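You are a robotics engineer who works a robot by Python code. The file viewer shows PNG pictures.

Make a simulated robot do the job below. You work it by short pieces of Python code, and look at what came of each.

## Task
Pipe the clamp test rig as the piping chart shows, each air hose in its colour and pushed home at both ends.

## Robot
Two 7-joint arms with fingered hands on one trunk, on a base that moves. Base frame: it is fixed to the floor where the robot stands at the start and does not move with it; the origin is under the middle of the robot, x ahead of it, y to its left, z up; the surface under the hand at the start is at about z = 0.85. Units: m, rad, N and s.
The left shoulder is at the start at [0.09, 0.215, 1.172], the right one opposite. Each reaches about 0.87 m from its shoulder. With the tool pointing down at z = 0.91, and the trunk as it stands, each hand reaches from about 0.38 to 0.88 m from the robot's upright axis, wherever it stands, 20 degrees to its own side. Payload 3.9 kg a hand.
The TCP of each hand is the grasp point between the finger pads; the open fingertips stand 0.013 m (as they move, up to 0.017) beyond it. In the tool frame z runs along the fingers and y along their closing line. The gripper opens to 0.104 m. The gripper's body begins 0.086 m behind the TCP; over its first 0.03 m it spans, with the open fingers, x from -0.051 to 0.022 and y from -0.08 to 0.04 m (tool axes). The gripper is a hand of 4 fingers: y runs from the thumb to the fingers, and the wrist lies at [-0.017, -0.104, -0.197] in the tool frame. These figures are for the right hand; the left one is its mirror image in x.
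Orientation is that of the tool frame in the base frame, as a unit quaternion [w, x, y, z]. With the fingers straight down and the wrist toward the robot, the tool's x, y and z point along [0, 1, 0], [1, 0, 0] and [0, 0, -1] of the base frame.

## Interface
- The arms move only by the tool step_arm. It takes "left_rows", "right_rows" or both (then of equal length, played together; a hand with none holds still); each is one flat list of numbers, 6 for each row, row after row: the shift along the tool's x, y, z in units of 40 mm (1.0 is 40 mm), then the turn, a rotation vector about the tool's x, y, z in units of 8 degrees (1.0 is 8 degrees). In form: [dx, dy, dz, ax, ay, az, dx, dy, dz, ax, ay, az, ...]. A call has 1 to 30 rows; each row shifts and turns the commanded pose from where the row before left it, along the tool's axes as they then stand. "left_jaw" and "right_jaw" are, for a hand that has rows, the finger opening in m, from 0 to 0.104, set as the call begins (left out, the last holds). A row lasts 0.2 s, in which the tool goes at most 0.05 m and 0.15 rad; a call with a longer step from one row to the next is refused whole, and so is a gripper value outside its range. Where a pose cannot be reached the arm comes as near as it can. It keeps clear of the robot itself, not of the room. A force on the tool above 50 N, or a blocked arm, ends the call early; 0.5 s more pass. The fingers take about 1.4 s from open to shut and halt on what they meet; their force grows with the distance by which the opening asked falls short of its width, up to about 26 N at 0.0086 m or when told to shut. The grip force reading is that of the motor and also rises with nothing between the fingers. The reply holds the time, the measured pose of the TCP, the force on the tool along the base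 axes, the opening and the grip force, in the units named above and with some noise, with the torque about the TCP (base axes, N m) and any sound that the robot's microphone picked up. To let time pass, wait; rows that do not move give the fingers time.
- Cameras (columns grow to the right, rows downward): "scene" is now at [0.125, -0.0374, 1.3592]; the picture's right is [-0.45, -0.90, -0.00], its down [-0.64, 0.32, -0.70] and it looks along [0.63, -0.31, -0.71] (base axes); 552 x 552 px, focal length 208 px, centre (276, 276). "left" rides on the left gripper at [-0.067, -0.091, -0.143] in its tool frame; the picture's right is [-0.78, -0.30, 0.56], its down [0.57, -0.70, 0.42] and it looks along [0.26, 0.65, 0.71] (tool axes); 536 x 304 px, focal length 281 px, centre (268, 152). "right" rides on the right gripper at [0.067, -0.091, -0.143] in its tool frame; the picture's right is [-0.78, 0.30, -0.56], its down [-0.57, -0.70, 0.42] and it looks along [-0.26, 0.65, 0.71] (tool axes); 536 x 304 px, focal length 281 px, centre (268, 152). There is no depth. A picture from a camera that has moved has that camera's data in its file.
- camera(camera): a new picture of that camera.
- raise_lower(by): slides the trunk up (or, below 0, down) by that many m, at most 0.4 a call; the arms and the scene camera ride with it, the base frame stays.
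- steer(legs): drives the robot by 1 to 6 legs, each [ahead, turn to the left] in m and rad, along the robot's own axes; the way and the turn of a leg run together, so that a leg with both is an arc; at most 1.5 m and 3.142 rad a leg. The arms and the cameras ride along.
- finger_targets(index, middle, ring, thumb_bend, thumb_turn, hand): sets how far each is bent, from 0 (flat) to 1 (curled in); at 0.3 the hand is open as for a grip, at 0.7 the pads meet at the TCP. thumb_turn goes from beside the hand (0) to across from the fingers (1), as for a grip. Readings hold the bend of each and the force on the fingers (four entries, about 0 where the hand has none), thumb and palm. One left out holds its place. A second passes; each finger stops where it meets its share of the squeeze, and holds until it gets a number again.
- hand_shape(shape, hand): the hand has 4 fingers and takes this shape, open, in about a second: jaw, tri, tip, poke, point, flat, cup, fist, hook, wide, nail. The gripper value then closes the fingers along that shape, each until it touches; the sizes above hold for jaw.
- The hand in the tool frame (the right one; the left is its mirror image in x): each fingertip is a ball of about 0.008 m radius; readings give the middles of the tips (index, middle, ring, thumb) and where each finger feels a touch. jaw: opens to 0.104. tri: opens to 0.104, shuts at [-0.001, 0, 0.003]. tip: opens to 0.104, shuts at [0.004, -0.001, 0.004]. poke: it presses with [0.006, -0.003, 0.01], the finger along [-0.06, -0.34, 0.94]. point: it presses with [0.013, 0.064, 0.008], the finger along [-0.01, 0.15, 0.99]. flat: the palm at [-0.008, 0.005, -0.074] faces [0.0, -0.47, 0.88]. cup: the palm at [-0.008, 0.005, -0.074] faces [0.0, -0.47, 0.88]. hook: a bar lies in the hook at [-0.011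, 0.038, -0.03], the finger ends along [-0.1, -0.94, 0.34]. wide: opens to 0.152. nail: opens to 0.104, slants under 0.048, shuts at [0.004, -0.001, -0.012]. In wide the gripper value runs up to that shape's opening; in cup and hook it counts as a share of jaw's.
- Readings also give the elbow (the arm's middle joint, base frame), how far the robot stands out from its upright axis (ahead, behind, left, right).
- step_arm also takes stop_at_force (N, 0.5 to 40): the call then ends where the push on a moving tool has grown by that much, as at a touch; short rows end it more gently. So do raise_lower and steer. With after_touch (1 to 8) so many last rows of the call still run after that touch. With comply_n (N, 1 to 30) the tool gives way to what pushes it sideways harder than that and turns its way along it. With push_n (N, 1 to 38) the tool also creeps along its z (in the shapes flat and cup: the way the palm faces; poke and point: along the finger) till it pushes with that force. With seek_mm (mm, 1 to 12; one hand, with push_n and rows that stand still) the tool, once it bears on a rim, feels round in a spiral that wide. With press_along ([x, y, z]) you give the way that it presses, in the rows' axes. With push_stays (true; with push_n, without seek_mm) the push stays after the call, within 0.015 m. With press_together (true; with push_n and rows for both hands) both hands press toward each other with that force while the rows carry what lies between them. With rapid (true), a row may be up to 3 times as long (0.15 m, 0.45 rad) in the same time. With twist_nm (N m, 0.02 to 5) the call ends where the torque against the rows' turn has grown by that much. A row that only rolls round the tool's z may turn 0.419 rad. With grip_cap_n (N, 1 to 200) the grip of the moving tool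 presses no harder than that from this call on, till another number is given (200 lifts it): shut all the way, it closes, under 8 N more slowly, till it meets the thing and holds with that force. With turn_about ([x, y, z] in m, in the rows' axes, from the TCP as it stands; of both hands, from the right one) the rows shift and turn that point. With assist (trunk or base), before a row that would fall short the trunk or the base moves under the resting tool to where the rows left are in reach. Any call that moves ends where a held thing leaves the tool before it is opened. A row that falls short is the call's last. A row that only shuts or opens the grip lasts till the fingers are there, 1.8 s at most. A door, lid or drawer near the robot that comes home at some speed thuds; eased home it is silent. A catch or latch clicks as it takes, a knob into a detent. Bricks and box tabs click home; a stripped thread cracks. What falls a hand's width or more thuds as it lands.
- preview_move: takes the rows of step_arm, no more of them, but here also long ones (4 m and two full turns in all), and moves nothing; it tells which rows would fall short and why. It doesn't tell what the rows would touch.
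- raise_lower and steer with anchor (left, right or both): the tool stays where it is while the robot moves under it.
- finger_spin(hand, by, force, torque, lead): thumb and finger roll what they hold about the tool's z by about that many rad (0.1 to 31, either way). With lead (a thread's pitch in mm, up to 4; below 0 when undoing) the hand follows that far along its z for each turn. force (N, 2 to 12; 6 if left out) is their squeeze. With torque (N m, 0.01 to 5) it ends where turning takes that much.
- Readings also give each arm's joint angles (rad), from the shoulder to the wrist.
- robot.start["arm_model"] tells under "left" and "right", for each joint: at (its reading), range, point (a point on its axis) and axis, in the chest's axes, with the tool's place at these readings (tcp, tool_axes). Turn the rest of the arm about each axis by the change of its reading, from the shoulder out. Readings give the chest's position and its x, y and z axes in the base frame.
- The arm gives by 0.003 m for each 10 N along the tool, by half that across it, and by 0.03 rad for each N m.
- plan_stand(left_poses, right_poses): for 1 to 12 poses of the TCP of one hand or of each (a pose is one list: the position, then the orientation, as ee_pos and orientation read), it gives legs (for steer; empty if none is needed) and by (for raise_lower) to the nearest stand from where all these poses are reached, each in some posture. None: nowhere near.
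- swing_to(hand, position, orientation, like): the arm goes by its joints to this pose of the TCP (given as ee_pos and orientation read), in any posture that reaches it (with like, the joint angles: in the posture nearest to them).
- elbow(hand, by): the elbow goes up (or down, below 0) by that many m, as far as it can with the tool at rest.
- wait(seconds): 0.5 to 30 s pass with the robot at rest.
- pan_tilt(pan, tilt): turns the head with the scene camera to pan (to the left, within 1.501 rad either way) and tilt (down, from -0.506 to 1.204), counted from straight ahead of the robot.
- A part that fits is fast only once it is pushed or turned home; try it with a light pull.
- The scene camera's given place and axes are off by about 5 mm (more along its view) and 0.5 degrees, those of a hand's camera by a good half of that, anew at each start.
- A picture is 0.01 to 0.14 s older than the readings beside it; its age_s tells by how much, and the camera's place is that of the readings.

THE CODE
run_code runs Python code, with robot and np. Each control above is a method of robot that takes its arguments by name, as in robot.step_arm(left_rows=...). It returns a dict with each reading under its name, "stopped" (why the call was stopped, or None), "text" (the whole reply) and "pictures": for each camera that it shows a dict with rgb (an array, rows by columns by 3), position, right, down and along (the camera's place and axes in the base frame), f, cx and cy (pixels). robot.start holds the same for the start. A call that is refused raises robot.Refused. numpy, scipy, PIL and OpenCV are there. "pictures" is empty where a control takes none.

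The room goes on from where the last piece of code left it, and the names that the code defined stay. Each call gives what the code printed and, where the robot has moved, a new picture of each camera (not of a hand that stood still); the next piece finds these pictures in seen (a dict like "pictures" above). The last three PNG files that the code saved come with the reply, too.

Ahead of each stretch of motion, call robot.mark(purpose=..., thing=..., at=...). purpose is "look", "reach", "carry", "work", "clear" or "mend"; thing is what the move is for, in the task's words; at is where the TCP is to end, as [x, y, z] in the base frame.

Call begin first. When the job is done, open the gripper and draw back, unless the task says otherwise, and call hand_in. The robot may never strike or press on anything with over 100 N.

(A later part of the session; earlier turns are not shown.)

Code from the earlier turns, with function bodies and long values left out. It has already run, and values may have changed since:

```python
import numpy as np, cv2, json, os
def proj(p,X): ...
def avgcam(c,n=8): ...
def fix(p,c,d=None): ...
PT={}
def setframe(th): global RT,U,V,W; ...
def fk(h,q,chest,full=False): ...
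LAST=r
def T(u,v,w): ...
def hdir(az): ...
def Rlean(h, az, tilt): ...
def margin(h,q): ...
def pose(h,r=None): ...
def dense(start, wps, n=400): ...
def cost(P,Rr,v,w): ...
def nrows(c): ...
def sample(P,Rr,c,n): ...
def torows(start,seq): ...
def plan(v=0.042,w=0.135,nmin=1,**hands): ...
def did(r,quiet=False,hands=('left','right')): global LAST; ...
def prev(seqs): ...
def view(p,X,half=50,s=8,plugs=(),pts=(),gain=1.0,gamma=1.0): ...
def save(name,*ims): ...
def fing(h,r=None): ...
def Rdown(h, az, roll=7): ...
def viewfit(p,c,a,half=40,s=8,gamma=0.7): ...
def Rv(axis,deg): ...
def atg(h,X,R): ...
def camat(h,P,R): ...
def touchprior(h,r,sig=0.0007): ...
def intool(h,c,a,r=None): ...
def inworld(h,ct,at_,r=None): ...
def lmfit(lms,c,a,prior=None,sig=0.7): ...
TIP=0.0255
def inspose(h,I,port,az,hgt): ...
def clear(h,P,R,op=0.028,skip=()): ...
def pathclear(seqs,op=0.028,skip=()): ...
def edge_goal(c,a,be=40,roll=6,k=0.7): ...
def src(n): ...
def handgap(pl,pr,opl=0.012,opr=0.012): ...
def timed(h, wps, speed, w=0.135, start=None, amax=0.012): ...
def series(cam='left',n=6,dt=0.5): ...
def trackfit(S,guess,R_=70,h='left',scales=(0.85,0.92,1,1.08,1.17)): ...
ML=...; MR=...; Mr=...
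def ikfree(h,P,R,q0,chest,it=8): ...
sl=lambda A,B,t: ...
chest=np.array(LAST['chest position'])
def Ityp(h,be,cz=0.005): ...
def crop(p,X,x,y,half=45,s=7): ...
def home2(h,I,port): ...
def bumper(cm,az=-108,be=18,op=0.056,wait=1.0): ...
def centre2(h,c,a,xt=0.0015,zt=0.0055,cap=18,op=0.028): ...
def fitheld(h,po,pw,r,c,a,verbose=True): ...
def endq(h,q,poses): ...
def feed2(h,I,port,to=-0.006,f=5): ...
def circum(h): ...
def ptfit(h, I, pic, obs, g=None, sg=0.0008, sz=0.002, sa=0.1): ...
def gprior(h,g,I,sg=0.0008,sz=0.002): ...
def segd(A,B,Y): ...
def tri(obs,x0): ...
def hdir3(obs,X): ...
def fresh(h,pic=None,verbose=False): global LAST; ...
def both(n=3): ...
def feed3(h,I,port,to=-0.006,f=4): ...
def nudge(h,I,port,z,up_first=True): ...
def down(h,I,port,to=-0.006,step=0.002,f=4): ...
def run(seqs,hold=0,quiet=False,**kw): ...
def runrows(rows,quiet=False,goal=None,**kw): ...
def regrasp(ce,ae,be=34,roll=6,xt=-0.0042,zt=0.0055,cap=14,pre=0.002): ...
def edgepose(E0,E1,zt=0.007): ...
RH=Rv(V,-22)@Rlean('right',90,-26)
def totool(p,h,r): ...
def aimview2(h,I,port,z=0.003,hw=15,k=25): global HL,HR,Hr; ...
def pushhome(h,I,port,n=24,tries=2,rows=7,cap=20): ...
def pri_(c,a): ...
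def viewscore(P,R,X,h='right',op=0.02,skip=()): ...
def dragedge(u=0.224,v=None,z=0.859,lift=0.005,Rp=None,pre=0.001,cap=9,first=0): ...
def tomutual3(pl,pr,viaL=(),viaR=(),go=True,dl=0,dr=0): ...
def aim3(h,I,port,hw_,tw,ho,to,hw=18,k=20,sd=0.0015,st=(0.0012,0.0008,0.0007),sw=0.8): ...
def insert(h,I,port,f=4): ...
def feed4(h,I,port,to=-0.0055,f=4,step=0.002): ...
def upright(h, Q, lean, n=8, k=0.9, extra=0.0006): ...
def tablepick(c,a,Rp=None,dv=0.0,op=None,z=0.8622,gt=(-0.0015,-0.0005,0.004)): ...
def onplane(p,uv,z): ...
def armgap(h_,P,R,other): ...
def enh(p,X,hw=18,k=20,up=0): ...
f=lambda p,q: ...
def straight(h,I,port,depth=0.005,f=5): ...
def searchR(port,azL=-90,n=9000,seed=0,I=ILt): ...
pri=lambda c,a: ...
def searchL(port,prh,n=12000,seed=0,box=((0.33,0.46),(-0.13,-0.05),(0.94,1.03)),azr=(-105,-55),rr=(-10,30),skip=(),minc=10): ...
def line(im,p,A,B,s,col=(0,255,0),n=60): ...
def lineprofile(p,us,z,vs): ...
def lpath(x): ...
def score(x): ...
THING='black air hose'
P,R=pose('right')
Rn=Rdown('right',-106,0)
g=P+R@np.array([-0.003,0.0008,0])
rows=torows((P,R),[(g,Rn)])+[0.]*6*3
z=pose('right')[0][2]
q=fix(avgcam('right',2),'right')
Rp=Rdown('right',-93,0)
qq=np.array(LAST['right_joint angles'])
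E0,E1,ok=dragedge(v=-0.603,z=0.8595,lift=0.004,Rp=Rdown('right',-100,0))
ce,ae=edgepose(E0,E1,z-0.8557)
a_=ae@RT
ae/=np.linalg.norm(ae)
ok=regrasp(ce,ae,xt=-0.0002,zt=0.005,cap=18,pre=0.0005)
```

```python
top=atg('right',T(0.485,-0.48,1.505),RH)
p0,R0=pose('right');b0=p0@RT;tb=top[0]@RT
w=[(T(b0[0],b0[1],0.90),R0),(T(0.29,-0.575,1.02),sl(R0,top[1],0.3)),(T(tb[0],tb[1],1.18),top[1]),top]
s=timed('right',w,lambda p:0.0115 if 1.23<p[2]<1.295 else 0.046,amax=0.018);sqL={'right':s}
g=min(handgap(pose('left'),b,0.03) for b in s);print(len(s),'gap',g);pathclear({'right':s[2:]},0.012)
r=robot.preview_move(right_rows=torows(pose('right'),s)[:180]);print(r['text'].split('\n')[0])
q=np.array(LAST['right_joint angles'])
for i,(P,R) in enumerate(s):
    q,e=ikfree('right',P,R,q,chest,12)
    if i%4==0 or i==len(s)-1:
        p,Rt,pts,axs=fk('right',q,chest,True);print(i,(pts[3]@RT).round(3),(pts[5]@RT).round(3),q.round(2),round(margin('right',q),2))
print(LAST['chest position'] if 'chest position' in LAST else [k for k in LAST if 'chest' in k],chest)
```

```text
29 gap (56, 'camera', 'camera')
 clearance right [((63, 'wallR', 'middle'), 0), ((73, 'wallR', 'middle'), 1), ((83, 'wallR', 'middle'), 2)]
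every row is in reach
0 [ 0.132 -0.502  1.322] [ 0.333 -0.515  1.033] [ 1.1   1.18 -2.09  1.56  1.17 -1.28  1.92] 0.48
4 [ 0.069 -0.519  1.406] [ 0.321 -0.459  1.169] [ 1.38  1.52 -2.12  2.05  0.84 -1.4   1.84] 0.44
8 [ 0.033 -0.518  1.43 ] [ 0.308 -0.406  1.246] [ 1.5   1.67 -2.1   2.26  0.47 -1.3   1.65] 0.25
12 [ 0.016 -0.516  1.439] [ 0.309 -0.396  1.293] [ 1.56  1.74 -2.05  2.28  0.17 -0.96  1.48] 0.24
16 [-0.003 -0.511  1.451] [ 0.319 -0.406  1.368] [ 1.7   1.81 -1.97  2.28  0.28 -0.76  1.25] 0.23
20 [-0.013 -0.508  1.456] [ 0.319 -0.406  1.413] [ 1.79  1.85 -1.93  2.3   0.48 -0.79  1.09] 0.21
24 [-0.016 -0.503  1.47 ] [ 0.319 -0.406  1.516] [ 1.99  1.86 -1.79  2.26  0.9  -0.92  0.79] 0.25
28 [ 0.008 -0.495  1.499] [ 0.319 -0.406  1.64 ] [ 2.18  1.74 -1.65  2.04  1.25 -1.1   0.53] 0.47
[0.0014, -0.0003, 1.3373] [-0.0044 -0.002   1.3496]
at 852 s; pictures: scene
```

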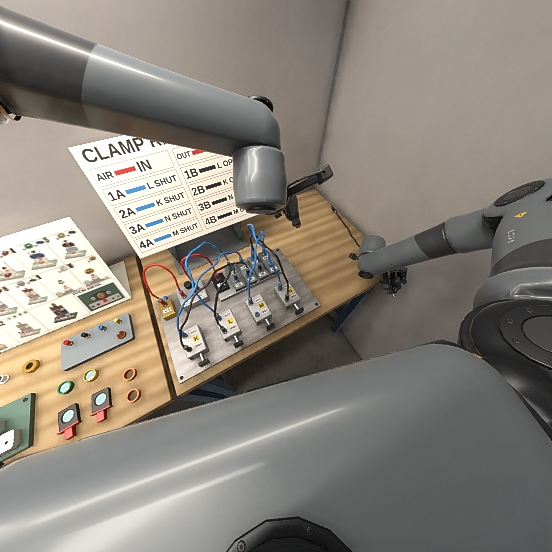

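```python
robot.mark(purpose="carry",thing=THING,at=[float(x) for x in top[0]])
run(sqL,right_jaw=0.0,grip_cap_n=18);fing('right')
S=series(n=3);tr=trackfit(S,T(0.455,-0.352,1.145))
cm=np.mean([t[1] for t in tr],0);print((cm@RT).round(4))
save('a.png',*[viewfit(p,t[1],t[2],40,5) for p,t in zip(S,tr)])
Rg=Rlean('left',-108,16);print(armgap('left',cm,Rg,'right'));fing('right')
```

```text
t 858.2 stopped None
  right pinch [ 0.4883 -0.4744  1.5048] F [0.2, 1.2, 0.0] open 0.0017 grip 18.0 q [2.145, 1.749, -1.587, 2.037, 1.265, -1.121, 0.511]
  > right joints allow a turn about the tool's z of: [2.793, -3.142]
  err right [0.5 0.3 0.4] mm 0.13 deg
   right_bend [0.68, 0.7, 1.0, 0.68, 1.0]
   right_finger forces [9.2, 9.6, 0.0, 0.0, 17.1, 0.0]
   right_fingertips [[0.0066, 0.0092, 0.0044], [-0.0113, 0.0081, 0.0043], [-0.0296, -0.0051, -0.0638], [-0.0003, -0.0117, 0.0035]]
   right_touch [[0.0049, 0.0068, 0.0017], [-0.0071, 0.0045, 0.0087], None, [-0.0004, -0.0057, 0.0038]]
   right_wrist_torque [-0.04, -0.02, -0.02]
858.76 [ 0.4438 -0.3367  1.1369] [-0.08  0.   -1.  ] 1.17
859.28 [ 0.5059 -0.3543  1.1305] [ 0.08 -0.03 -1.  ] 1.08
859.87 [ 0.4587 -0.339   1.1345] [-0.05  0.01 -1.  ] 1.13
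[ 0.4695 -0.3433  1.134 ]
(np.float64(0.25858690351551694), array([ 0.011, -0.491,  1.493]))
   right_bend [0.68, 0.7, 1.0, 0.68, 1.0]
   right_finger forces [9.1, 9.5, 0.0, 0.0, 17.1, 0.0]
   right_fingertips [[0.0066, 0.0092, 0.0044], [-0.0113, 0.0081, 0.0043], [-0.0296, -0.0051, -0.0638], [-0.0003, -0.0117, 0.0035]]
   right_touch [[0.0059, 0.0054, 0.0018], [-0.0073, 0.0043, 0.0096], None, [-0.0003, -0.0057, 0.0045]]
   right_wrist_torque [-0.03, 0.03, 0.0]
at 860 s; pictures: scene, right, a.png
```

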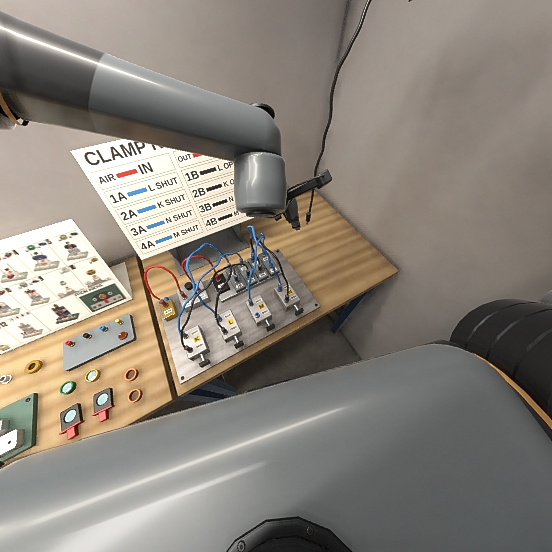

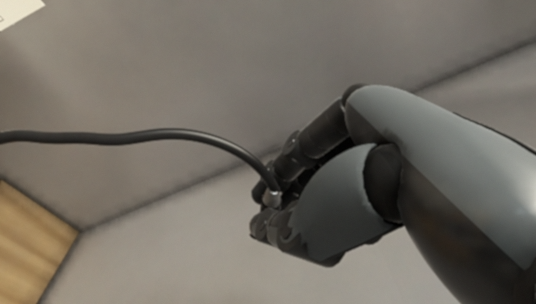

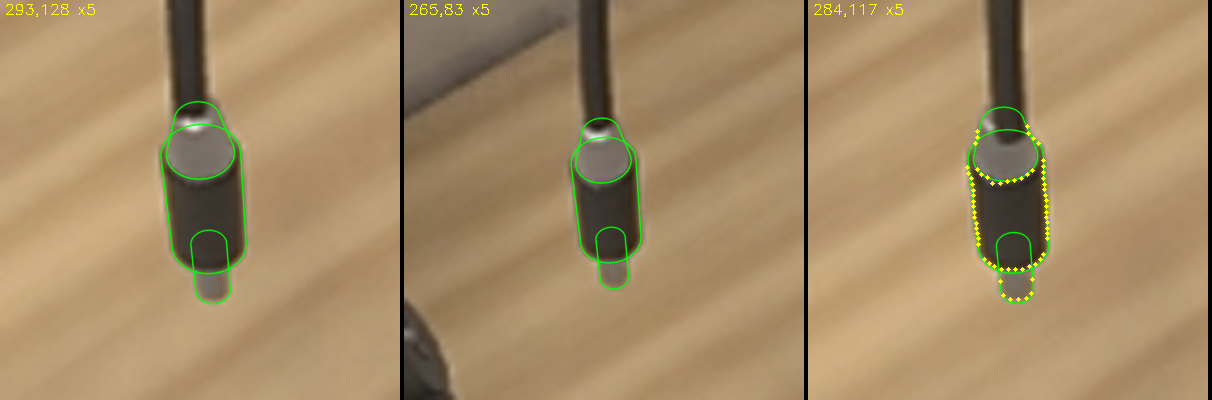

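```python
cm=T(0.476,-0.345,1.135);Rg=Rlean('left',-108,16)
print(clear('left',cm-0.05*hdir(-108),Rg,0.056),clear('left',cm,Rg,0.056))
res=bumper(cm,be=16);print(res);fing('right')
```

```text
[(51, '3A-NS', 'ring'), (62, '3B-NO', 'thumb'), (77, '4A-MS', 'ring')] [(91, '3A-NS', 'ring'), (97, '3B-NO', 'wrist'), (114, '4A-MS', 'ring')]
every row is in reach
plug [ 0.4699 -0.3404  1.14  ] 1.06 in tool [ 0.0019 -0.0073 -0.0022] [ 0.29 -0.06  0.96]
plug [ 0.4688 -0.3387  1.1355] 0.91 in tool [ 0.0044 -0.0088  0.0018] [ 0.28 -0.09  0.96]
plug [ 0.4698 -0.3378  1.1332] 0.83 in tool [ 0.0061 -0.0082  0.0037] [ 0.32 -0.05  0.95]
(array([ 0.5415, -0.2036,  1.1343]), array([-0.0516,  0.0435, -0.9977]))
   right_bend [0.71, 0.69, 1.0, 0.68, 1.0]
   right_finger forces [10.3, 15.0, 0.1, 0.1, 14.1, 0.0]
   right_fingertips [[0.0071, 0.006, 0.0028], [-0.0106, 0.01, 0.0041], [-0.0296, -0.0051, -0.0638], [-0.0005, -0.0098, 0.0022]]
   right_touch [[0.0025, 0.0045, 0.0015], [-0.0076, 0.0061, 0.0035], None, [-0.0019, -0.0049, 0.003]]
   right_wrist_torque [0.0, -0.02, 0.01]
at 868 s; pictures: scene, left, b.png
```

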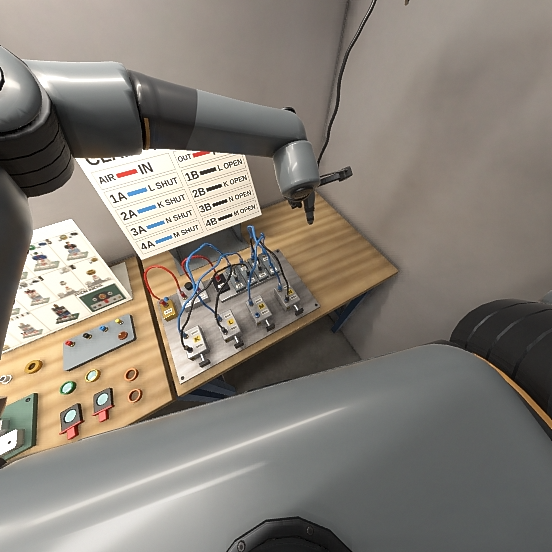

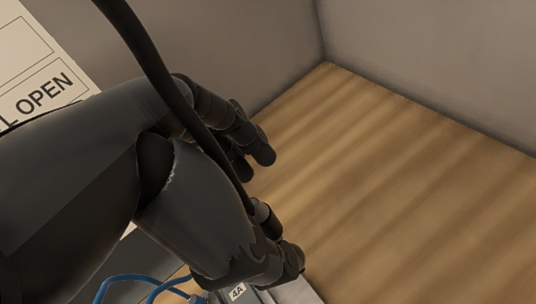

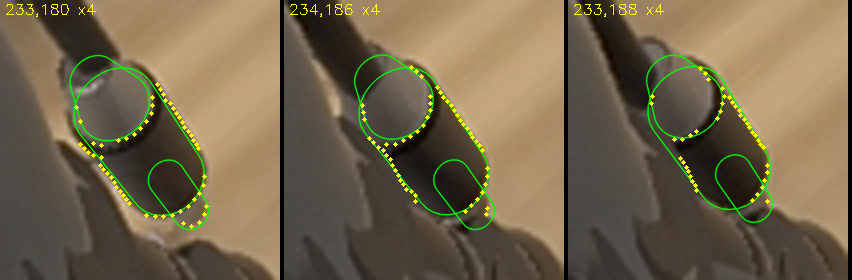

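```python
ok=centre2('left',*res,xt=0.002,cap=15);print(ok);fing('right')
```

```text
corr [ 2.7 -7.9 -2.8]
plug [ 0.4561 -0.3509  1.1402] 0.89 in tool [-0.0136 -0.0085  0.0062] [ 0.27 -0.05  0.96]
plug [ 0.4533 -0.3525  1.1397] 0.87 in tool [-0.0158 -0.0108  0.0073] [ 0.27 -0.05  0.96]
plug [ 0.4975 -0.3383  1.1376] 0.8 in tool [0.0109 0.0269 0.0017] [ 0.32 -0.04  0.95]
plug [ 0.4525 -0.3509  1.1399] 0.81 in tool [-0.0146 -0.0121  0.0068] [ 0.29 -0.06  0.96]
STILL SWINGING
False
   right_bend [0.71, 0.68, 1.0, 0.68, 1.0]
   right_finger forces [6.6, 17.7, 0.0, 0.1, 16.9, 0.0]
   right_fingertips [[0.007, 0.0053, 0.0028], [-0.0106, 0.01, 0.0041], [-0.0296, -0.0051, -0.0638], [-0.0006, -0.0099, 0.0023]]
   right_touch [[0.0022, 0.0032, 0.0003], [-0.008, 0.0059, 0.0044], None, [-0.0017, -0.0056, 0.0033]]
   right_wrist_torque [0.0, 0.02, -0.01]
at 875 s; pictures: scene, left, b.png
```

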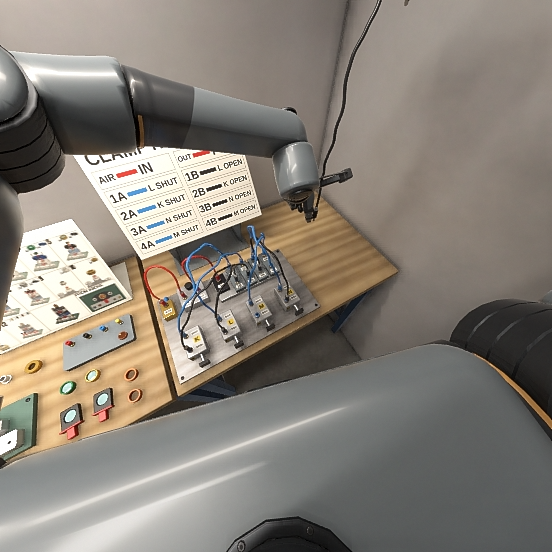

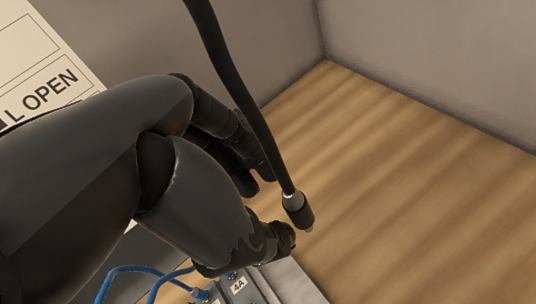

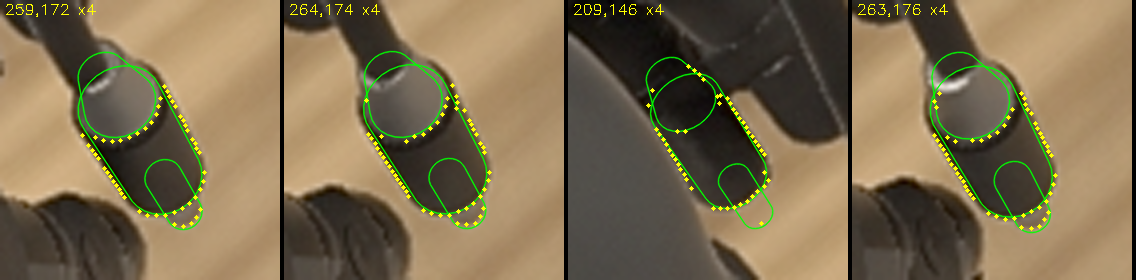

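```python
c_=T(0.453,-0.3515,1.1398);a_=pose('left')[1]@np.array([0.28,-0.05,0.958])
ok=centre2('left',c_,a_/np.linalg.norm(a_),xt=0.002,cap=15);print(ok);fing('right')
```

```text
corr [-17.4 -10.8   1.5]
plug [ 0.4571 -0.3495  1.1436] 1.01 in tool [0.0034 0.0008 0.0003] [ 0.27 -0.03  0.96]
plug [ 0.4574 -0.349   1.1418] 0.95 in tool [0.0043 0.0008 0.0018] [ 0.27 -0.05  0.96]
corr [ 1.4  1.3 -4.5]
plug [ 0.4537 -0.3518  1.1464] 0.96 in tool [-0.0009 -0.0025  0.0022] [ 0.27 -0.02  0.96]
plug [ 0.454  -0.3503  1.1465] 0.95 in tool [ 0.0004 -0.0027  0.0017] [ 0.27 -0.02  0.96]
t 885.5 stopped None
  left pinch [ 0.4527 -0.3568  1.1504] F [0.5, 0.2, 0.4] open 0.0022 grip 10.9 q [1.984, 0.328, -1.737, 1.354, -1.737, 0.866, -1.468]
  > left joints allow a turn about the tool's z of: [0.698, -0.873]
   left_bend [0.68, 0.69, 0.97, 0.68, 1.0]
   left_finger forces [4.5, 2.7, 0.0, 0.0, 7.6, 0.0]
   left_fingertips [[-0.008, 0.0083, 0.005], [0.0104, 0.0091, 0.004], [0.0292, -0.0069, -0.0567], [0.0014, -0.0116, 0.0027]]
   left_touch [[-0.004, 0.0044, 0.0025], [0.0063, 0.0046, 0.0043], None, [0.0007, -0.006, 0.0025]]
   left_wrist_torque [-0.01, 0.02, 0.02]
True
   right_bend [0.71, 0.69, 1.0, 0.68, 1.0]
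   right_finger forces [6.8, 18.7, 0.0, 0.1, 17.6, 0.0]
   right_fingertips [[0.007, 0.0053, 0.0028], [-0.0106, 0.01, 0.0041], [-0.0296, -0.0051, -0.0638], [-0.0006, -0.0099, 0.0023]]
   right_touch [[0.0016, 0.0042, 0.0016], [-0.0072, 0.0059, 0.0046], None, [-0.0024, -0.0049, 0.0031]]
   right_wrist_torque [-0.02, 0.04, -0.03]
at 885 s; pictures: scene, left, b.png, a.png
```

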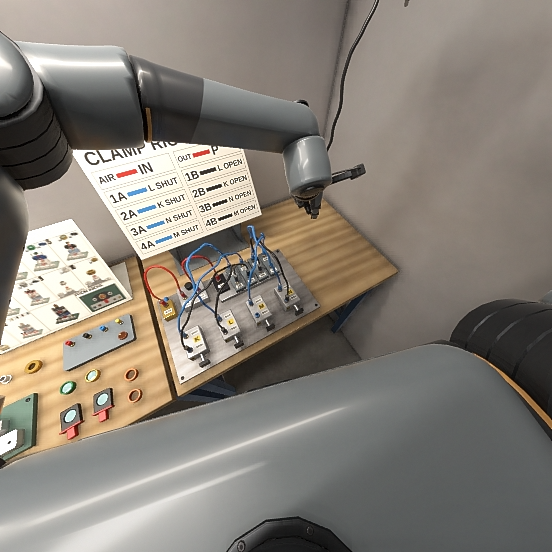

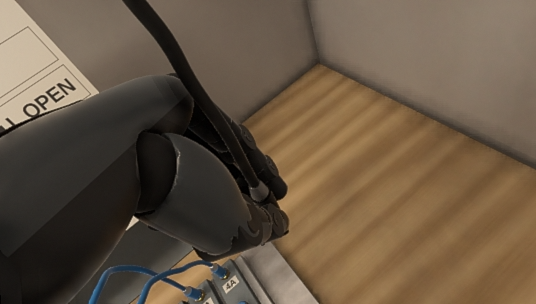

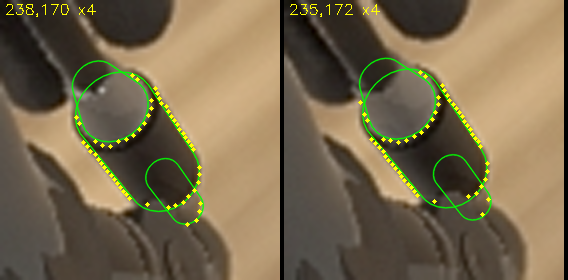

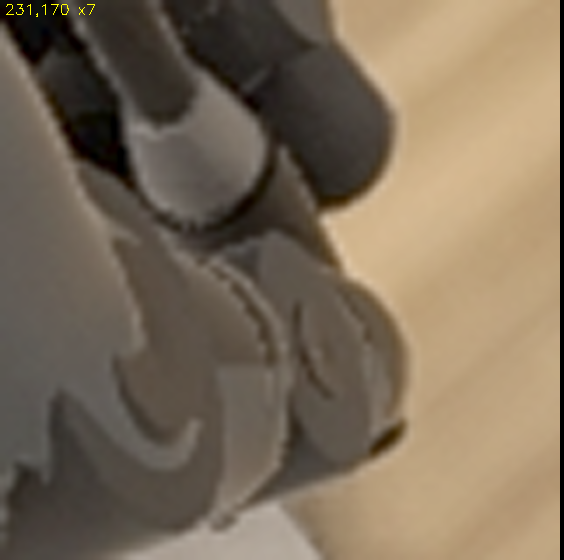

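```python
ILt=(np.array([0.0012,0.001,0.004]),np.array([0.1,-0.12,0.987]));ILt=(ILt[0],ILt[1]/np.linalg.norm(ILt[1]))
for az in(-120,-110,-100,-90,-80,-70,-60):
    P,R=inspose('left',ILt,'MO',az,0.0045);P2,R2=inspose('left',ILt,'MO',az,-0.0145)
    print(az,clear('left',P,R,0.012,skip=('MO',))[:2],clear('left',P2,R2,0.02,skip=('MO',))[:3])
for cand in[(0.39,-0.28,0.961,109,-35,22),(0.40,-0.275,0.961,112,-35,22),(0.405,-0.275,0.961,116,-34,22),(0.41,-0.273,0.961,120,-33,22),(0.415,-0.272,0.961,124,-32,24),(0.41,-0.27,0.961,118,-32,28)]:
    u,v,z,az,roll,ln=cand;prm=(T(u,v,z),Rv(hdir(az),roll)@Rlean('right',az,ln))
    X=[PT['MO'],PT['MO']+0.017*W,PT['MO']+0.04*W,PT['MO']+0.072*W];vs=viewscore(*prm,X,h='right',op=0.012);o=camat('right',*prm)['position'];dv=(X[0]-o)@RT
    print(cand,None if vs is None else(round(vs[0]*1e3),round(vs[1]*1e3),np.round(vs[2]).tolist()),clear('right',*prm,0.012)[0],np.linalg.norm(dv).round(3),np.rad2deg(np.arctan2(dv[1],dv[0])).round(),(o@RT).round(3))
```

```text
-120 [(8, '4A-MS', 'middle'), (12, 'MS', 'middle')] [(4, 'MS', 'middle'), (4, '4A-MS', 'middle'), (11, 'M', 'thumb')]
-110 [(9, '4A-MS', 'middle'), (13, 'MS', 'middle')] [(4, 'MS', 'middle'), (4, '4A-MS', 'middle'), (11, 'M', 'thumb')]
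-100 [(11, '4A-MS', 'middle'), (14, 'MS', 'middle')] [(6, 'MS', 'middle'), (7, '4A-MS', 'middle'), (11, 'M', 'thumb')]
-90 [(12, '4A-MS', 'index'), (17, 'MS', 'middle')] [(8, '4A-MS', 'index'), (9, 'MS', 'index'), (11, 'M', 'thumb')]
-80 [(10, '4A-MS', 'index'), (15, 'MS', 'index')] [(6, 'MS', 'index'), (6, '4A-MS', 'index'), (11, 'M', 'thumb')]
-70 [(11, '4A-MS', 'index'), (14, 'MS', 'index')] [(5, 'MS', 'index'), (7, '4A-MS', 'index'), (11, 'M', 'thumb')]
-60 [(12, '4A-MS', 'index'), (14, 'MS', 'index')] [(6, 'MS', 'index'), (9, '4A-MS', 'index'), (11, 'M', 'thumb')]
(0.39, -0.28, 0.961, 109, -35, 22) (45, 51, [[43.0, 164.0], [47.0, 144.0], [52.0, 115.0], [60.0, 72.0]]) (35, '3A-NS', 'index') 0.274 59.0 [ 0.231 -0.322  1.036]
(0.4, -0.275, 0.961, 112, -35, 22) (45, 46, [[44.0, 166.0], [47.0, 145.0], [53.0, 116.0], [60.0, 73.0]]) (29, '3A-NS', 'index') 0.271 62.0 [ 0.244 -0.325  1.036]
(0.405, -0.275, 0.961, 116, -34, 22) (45, 41, [[52.0, 162.0], [56.0, 143.0], [61.0, 114.0], [68.0, 73.0]]) (29, '3A-NS', 'index') 0.276 66.0 [ 0.254 -0.335  1.039]
(0.41, -0.273, 0.961, 120, -33, 22) (45, 36, [[62.0, 160.0], [65.0, 141.0], [70.0, 114.0], [77.0, 73.0]]) (28, '3A-NS', 'index') 0.28 69.0 [ 0.265 -0.343  1.042]
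(0.415, -0.272, 0.961, 124, -32, 24) (45, 28, [[75.0, 162.0], [78.0, 144.0], [81.0, 118.0], [87.0, 79.0]]) (29, '3A-NS', 'index') 0.288 73.0 [ 0.279 -0.356  1.045]
(0.41, -0.27, 0.961, 118, -32, 28) (45, 32, [[71.0, 177.0], [73.0, 159.0], [75.0, 132.0], [78.0, 92.0]]) (26, '3A-NS', 'index') 0.284 70.0 [ 0.271 -0.349  1.045]
at 885 s; pictures: none, as the robot has not moved
```

```python
uM,vM,zM=PT['MO']@RT
plm=atg('left',T(uM-0.004,vM-0.003,0.965),Rlean('left',-90,10))
viaL=[(T(0.425,-0.29,1.185),0.2),(T(0.365,-0.205,1.17),0.55),(T(0.345,-0.145,1.10),0.9),(T(0.347,-0.125,1.02),1.0)]
u,v,z,az,roll,ln=0.41,-0.276,0.961,116,-33,22;prm=(T(u,v,z),Rv(hdir(az),roll)@Rlean('right',az,ln))
vs=viewscore(*prm,X,h='right',op=0.012);print(round(vs[1]*1e3),np.round(vs[2]).tolist())
viaR=[(T(0.49,-0.44,1.33),0.35),(T(0.46,-0.35,1.12),0.8),(T(0.425,-0.30,1.01),1.0)]
tomutual3(plm,prm,viaL,viaR,go=False,dl=2)
```

```text
39 [[45.0, 161.0], [48.0, 141.0], [52.0, 113.0], [59.0, 70.0]]
 clearance left [((11, '4A-MS', 'index'), 16), ((14, '4A-MS', 'index'), 15), ((21, '4A-MS', 'index'), 14)]
 clearance right [((32, '3A-NS', 'index'), 16), ((38, '3A-NS', 'index'), 15), ((51, '3A-NS', 'index'), 14)]
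gap (62, 'camera', 'camera') span [0.36 0.3  0.23 0.22 0.22 0.23 0.21 0.19 0.17]
left cam sees [424.  59.] dist 0.259 from (tool of other) [ 0.88  0.08 -0.46]
right cam sees [ 48. 127.] dist 0.256 from (tool of other) [-0.91 -0.36 -0.22]
cam gap 0.197
17 every row is in reach
left margin 0.35 [ 1.89  0.31 -2.07  2.05 -2.28  1.17 -0.39]
right margin 0.22 [ 0.85  1.36 -1.77  1.93  0.99  0.55  0.36]
at 888 s; pictures: scene
```

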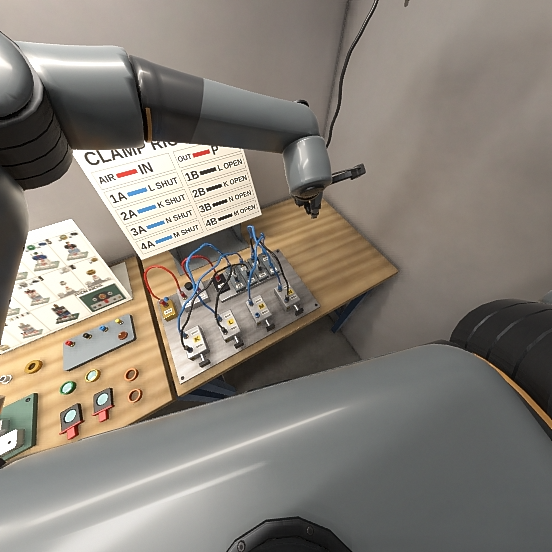

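```python
tomutual3(plm,prm,viaL,viaR,go=True,dl=2)
save('c.png',view(MR,PT['MO'],14,20,pts=[PT['MO']],gamma=0.7),view(ML,PT['MO'],14,20,pts=[PT['MO']],gamma=0.7))
```

```text
clearance left [((11, '4A-MS', 'index'), 16), ((14, '4A-MS', 'index'), 15), ((21, '4A-MS', 'index'), 14)]
 clearance right [((32, '3A-NS', 'index'), 16), ((38, '3A-NS', 'index'), 15), ((51, '3A-NS', 'index'), 14)]
gap (62, 'camera', 'camera') span [0.36 0.3  0.23 0.22 0.22 0.23 0.21 0.19 0.17]
left cam sees [424.  59.] dist 0.259 from (tool of other) [ 0.88  0.08 -0.46]
right cam sees [ 48. 127.] dist 0.256 from (tool of other) [-0.91 -0.36 -0.22]
cam gap 0.197
17 every row is in reach
left margin 0.35 [ 1.89  0.31 -2.07  2.05 -2.28  1.17 -0.39]
right margin 0.22 [ 0.85  1.36 -1.77  1.93  0.99  0.55  0.36]
t 895.0 stopped None
  left pinch [ 0.3524 -0.1181  0.968 ] F [-0.1, 0.6, -0.7] open 0.0034 grip 18.4 q [1.909, 0.304, -2.066, 2.072, -2.262, 1.175, -0.384]
  right pinch [ 0.4073 -0.2702  0.962 ] F [-0.9, -2.0, -0.2] open 0.0027 grip 18.3 q [1.141, 1.342, -2.107, 1.981, 1.192, 0.66, 0.243]
  > left joints allow a turn about the tool's z of: [0.698, -6.283]
  > right joints allow a turn about the tool's z of: [1.047, -4.712]
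  err left [1.4 2.2 0.5] mm 0.61 deg
  err right [-1.7  0.6  2.5] mm 0.22 deg
   left_bend [0.71, 0.7, 1.0, 0.67, 1.0]
   left_finger forces [11.4, 8.9, 0.1, 0.0, 15.8, 0.0]
   left_fingertips [[-0.0066, 0.0064, 0.0043], [0.011, 0.0076, 0.0029], [0.0304, -0.0041, -0.0643], [0.0008, -0.0113, 0.0027]]
   left_touch [[-0.0029, 0.0032, 0.0023], [0.0072, 0.0046, 0.0043], None, [0.001, -0.006, 0.003]]
   left_wrist_torque [-0.01, 0.0, 0.0]
   right_bend [0.71, 0.69, 1.0, 0.68, 1.0]
   right_finger forces [4.7, 17.0, 0.0, 0.0, 16.5, 0.0]
   right_fingertips [[0.007, 0.0053, 0.0028], [-0.0107, 0.0103, 0.0031], [-0.0296, -0.0051, -0.0638], [-0.0006, -0.0099, 0.0023]]
   right_touch [[0.0026, 0.0031, 0.003], [-0.0077, 0.0053, 0.0035], None, [-0.0026, -0.0035, 0.0032]]
   right_wrist_torque [0.0, 0.01, 0.05]
at 895 s; pictures: scene, right, left, a.png, b.png, c.png
```

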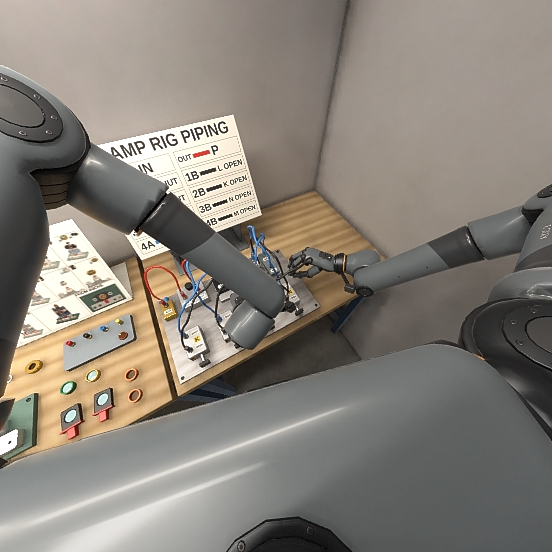

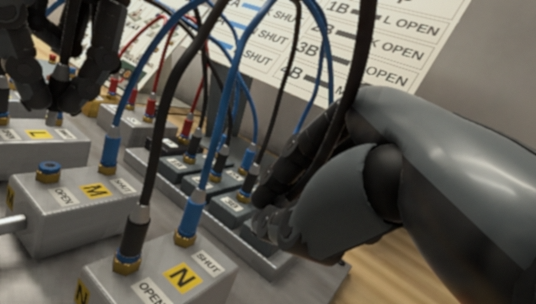

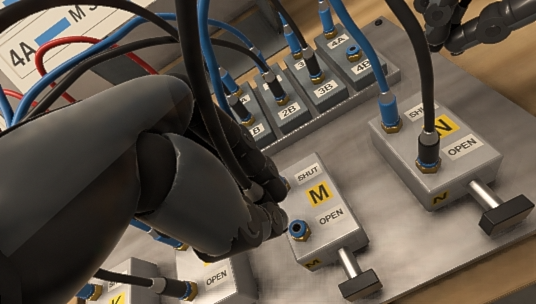

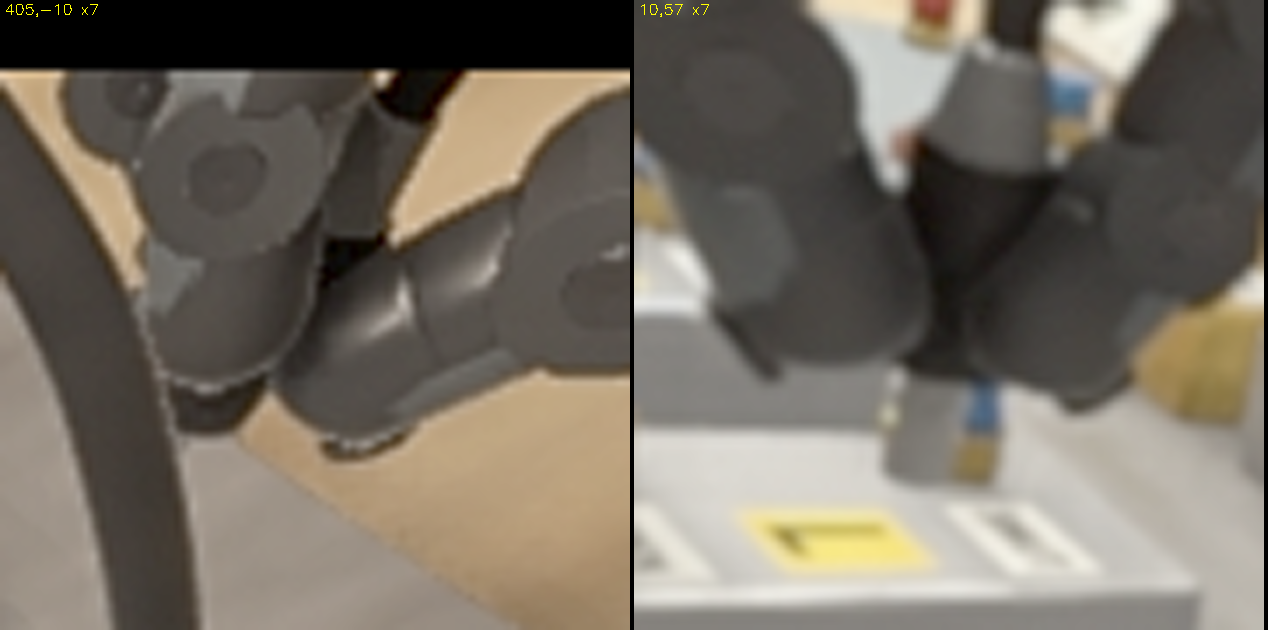

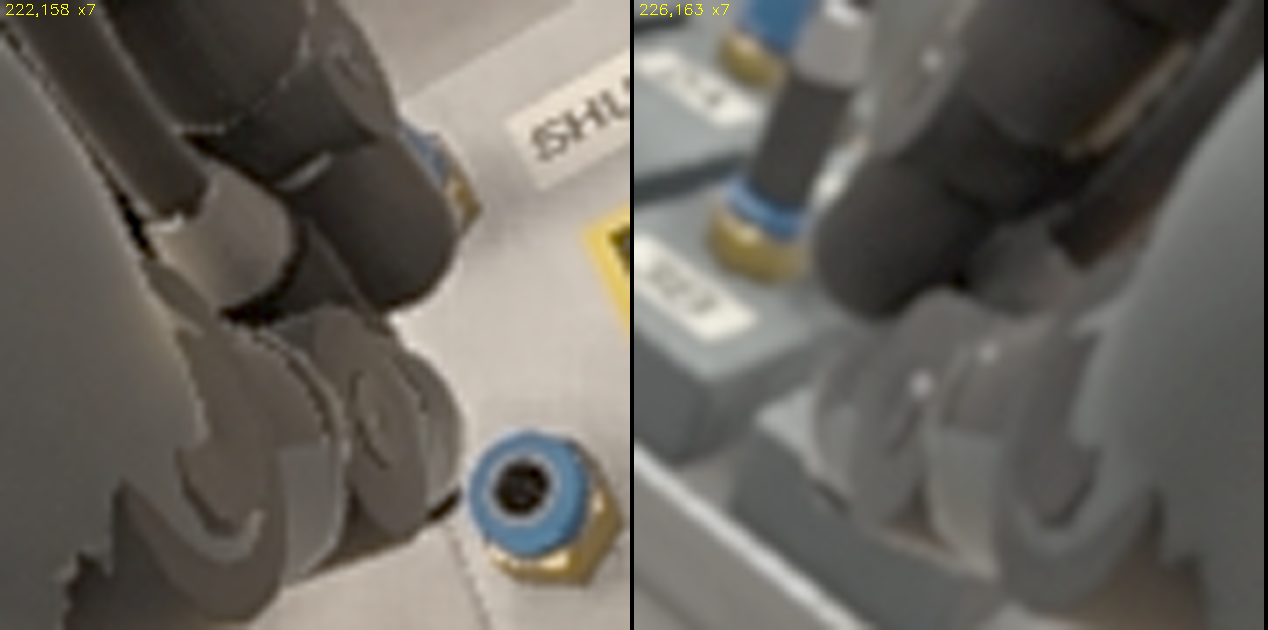

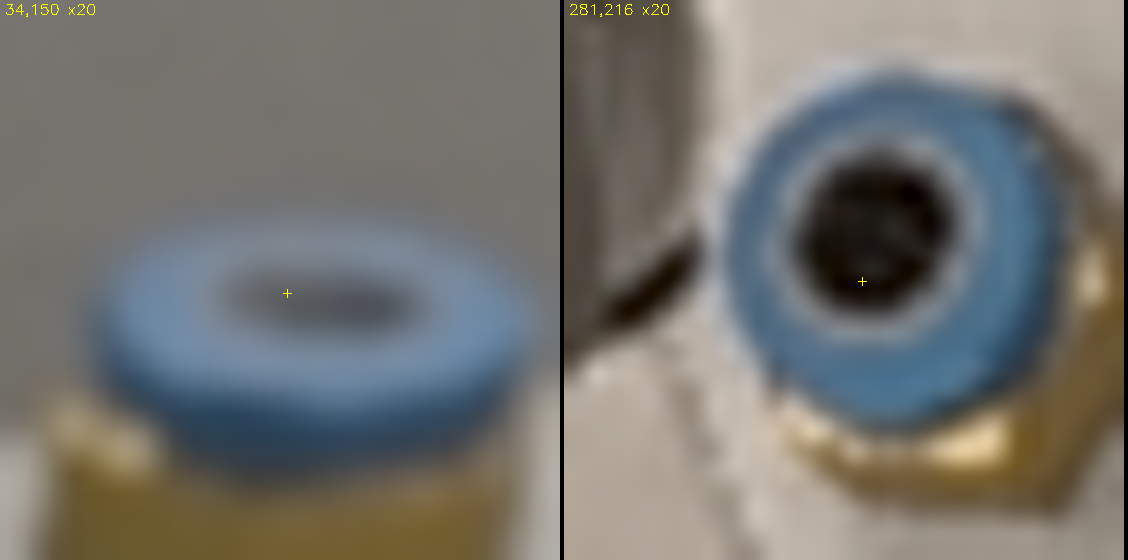

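```python
X_=PT['MO']
uvL=np.floor(proj(ML,X_))-14+np.array([309,235])/20;uvR=np.floor(proj(MR,X_))-14+np.array([318,303])/20
Xn=onplane(ML,uvL,X_[2]);print('shift',((Xn-X_)@RT*1e3).round(1))
off=uvR-proj(MR,Xn);print('right offset',off.round(1))
MRs=dict(MR,cx=MR['cx']+off[0],cy=MR['cy']+off[1])
P,R=pose('left');X0=P-0.005*W
lm=[(MRs,0.025,crop(MR,X0,917-634,477)),(MRs,-0.0205,crop(MR,X0,1010-634,52)),(ML,-0.0205,crop(ML,P,178,208))]
tp=touchprior('left',Mr,0.002)
c,a=lmfit(lm,*inworld('left',*Ityp('left',15),Mr),prior=tp,sig=0.7);print(intool('left',c,a))
c,a=fitheld('left',MRs,ML,Mr,c,a);IL=intool('left',c,a);print(IL,(IL[0]+IL[1]*TIP).round(4))
save('a.png',viewfit(MRs,c,a,40,7),viewfit(ML,c,a,40,7))
P,R=pose('right');X0=P-0.005*W
lm=[(ML,0.012,crop(ML,X0,212,402)),(ML,-0.0205,crop(ML,X0,405,103)),(MR,-0.0205,crop(MR,P,1078-634,243))]
c,a=lmfit(lm,P+R@np.array([-0.004,0.0017,0.006]),R@np.array([-0.15,-0.19,0.97]),prior=touchprior('right',Mr,0.0012),sig=1.0);IR=intool('right',c,a);print(IR,(IR[0]+IR[1]*TIP).round(4))
save('b.png',viewfit(ML,c,a,40,7),viewfit(MR,c,a,40,7))
```

```text
shift [ 1.5 -1.1  0. ]
right offset [-1.3  0. ]
lm res [-0.1 -0.  -1.6  1.  -0.4 -1.4  0.   0.1  1.8  0.1  0.2 -0.3  0.1  0.5]
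(array([ 0.0013,  0.0012, -0.0021]), array([ 0.1533, -0.0531,  0.9867]))
fit n 58 rms 0.5 sd mm [0.3 0.4 0.4] deg [0.9 0.4] off [[0.4, -0.1, -0.1], [0.1, 0.4, 0.0]]
(array([ 0.0007,  0.0011, -0.0018]), array([ 0.1549, -0.0622,  0.986 ])) [ 0.0047 -0.0005  0.0234]
lm res [-0.2  0.   0.2  0.8  0.6 -0.7 -0.1 -0.1  0.  -0.1 -0.1  0.1 -0.4 -0.6]
(array([-0.0037,  0.0013,  0.0058]), array([-0.09  , -0.1692,  0.9815])) [-0.006  -0.003   0.0308]
at 895 s; pictures: a.png, b.png
```

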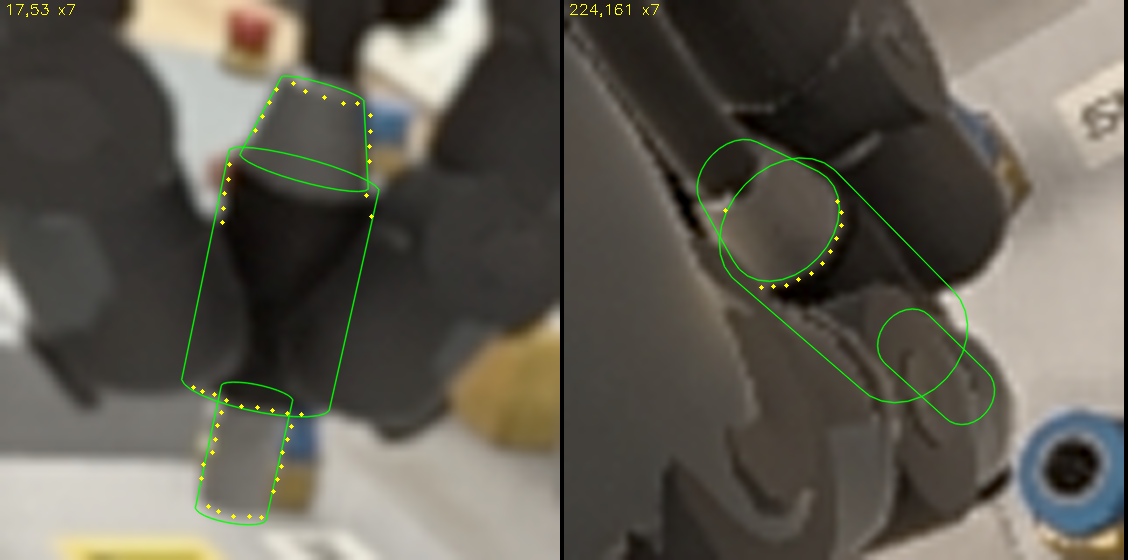

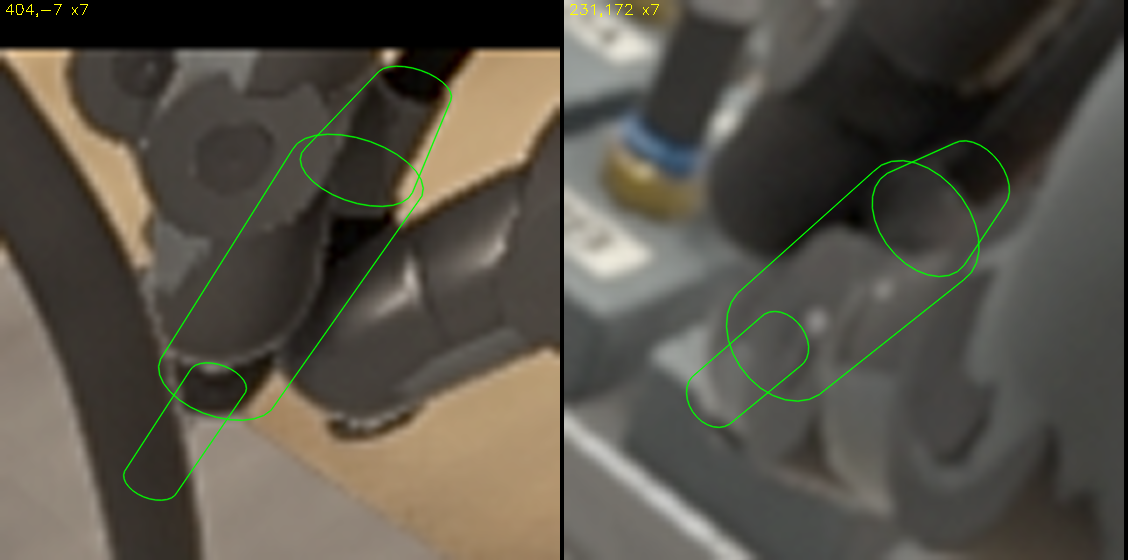

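```python
PT['MO']=Xn
for az in(-95,-90,-85):
    P,R=inspose('left',IL,'MO',az,0.004);P2,R2=inspose('left',IL,'MO',az,-0.015)
    print(az,clear('left',P,R,0.012,skip=('MO',))[:2],clear('left',P2,R2,0.02,skip=('MO',))[:3],handgap((P2,R2),pose('right')))
P,R=inspose('left',IL,'MO',-90,0.004)
robot.mark(purpose="carry",thing=THING,at=[float(x) for x in P])
s=plan(v=0.012,w=0.07,left=[(P,R)],nmin=3)
r=prev(s)
if 'every row' in r['text']:
    r=run(s,hold=1,stop_at_force=6)
    aimview2('left',IL,'MO',hw=18,k=20);fing('right')
```

```text
-95 [(8, '4A-MS', 'index'), (10, 'MS', 'middle')] [(3, 'MS', 'middle'), (5, '4A-MS', 'middle'), (6, 'M', 'thumb')] (129, 'index', 'index')
-90 [(7, '4A-MS', 'index'), (11, 'MS', 'middle')] [(4, 'MS', 'index'), (4, '4A-MS', 'index'), (6, 'M', 'thumb')] (131, 'index', 'index')
-85 [(6, '4A-MS', 'index'), (11, 'MS', 'index')] [(2, 'MS', 'index'), (3, '4A-MS', 'index'), (6, 'M', 'thumb')] (129, 'camera', 'camera')
5 rows: every row is in reach
left fingertips at the last pose, as now bent (base frame): [[0.382, -0.022, 0.939], [0.379, -0.004, 0.937], [0.356, 0.02, 1.0], [0.363, -0.019, 0.939]]
t 896.7 stopped None
  left pinch [ 0.3566 -0.1185  0.9397] F [0.0, 1.0, -0.9] open 0.0034 grip 18.0 q [1.831, 0.223, -2.084, 2.004, -2.32, 1.264, -0.347]
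  > left joints allow a turn about the tool's z of: [0.698, -4.363]
  err left [0.8 0.7 1.1] mm 0.53 deg
tipoff [0.8 0.6 5.1] a [-0. -0. -1.]
own port at [372. 376.] model tip at [284. 303.] crop px/mm u,v,z [[-9.0, -24.0], [-25.0, 13.0], [-12.0, -11.0]]
other port at [372. 366.] model tip at [407. 229.] crop px/mm u,v,z [[30.0, -3.0], [-11.0, -12.0], [3.0, -23.0]]
   right_bend [0.71, 0.69, 1.0, 0.68, 1.0]
   right_finger forces [4.7, 17.0, 0.0, 0.0, 16.2, 0.0]
   right_fingertips [[0.007, 0.0053, 0.0028], [-0.0107, 0.0103, 0.0031], [-0.0296, -0.0051, -0.0638], [-0.0006, -0.0099, 0.0023]]
   right_touch [[0.0024, 0.0023, 0.0019], [-0.0088, 0.0064, 0.0042], None, [-0.0018, -0.0039, 0.0036]]
   right_wrist_torque [0.0, 0.0, 0.02]
at 897 s; pictures: scene, left, a.png, b.png
```

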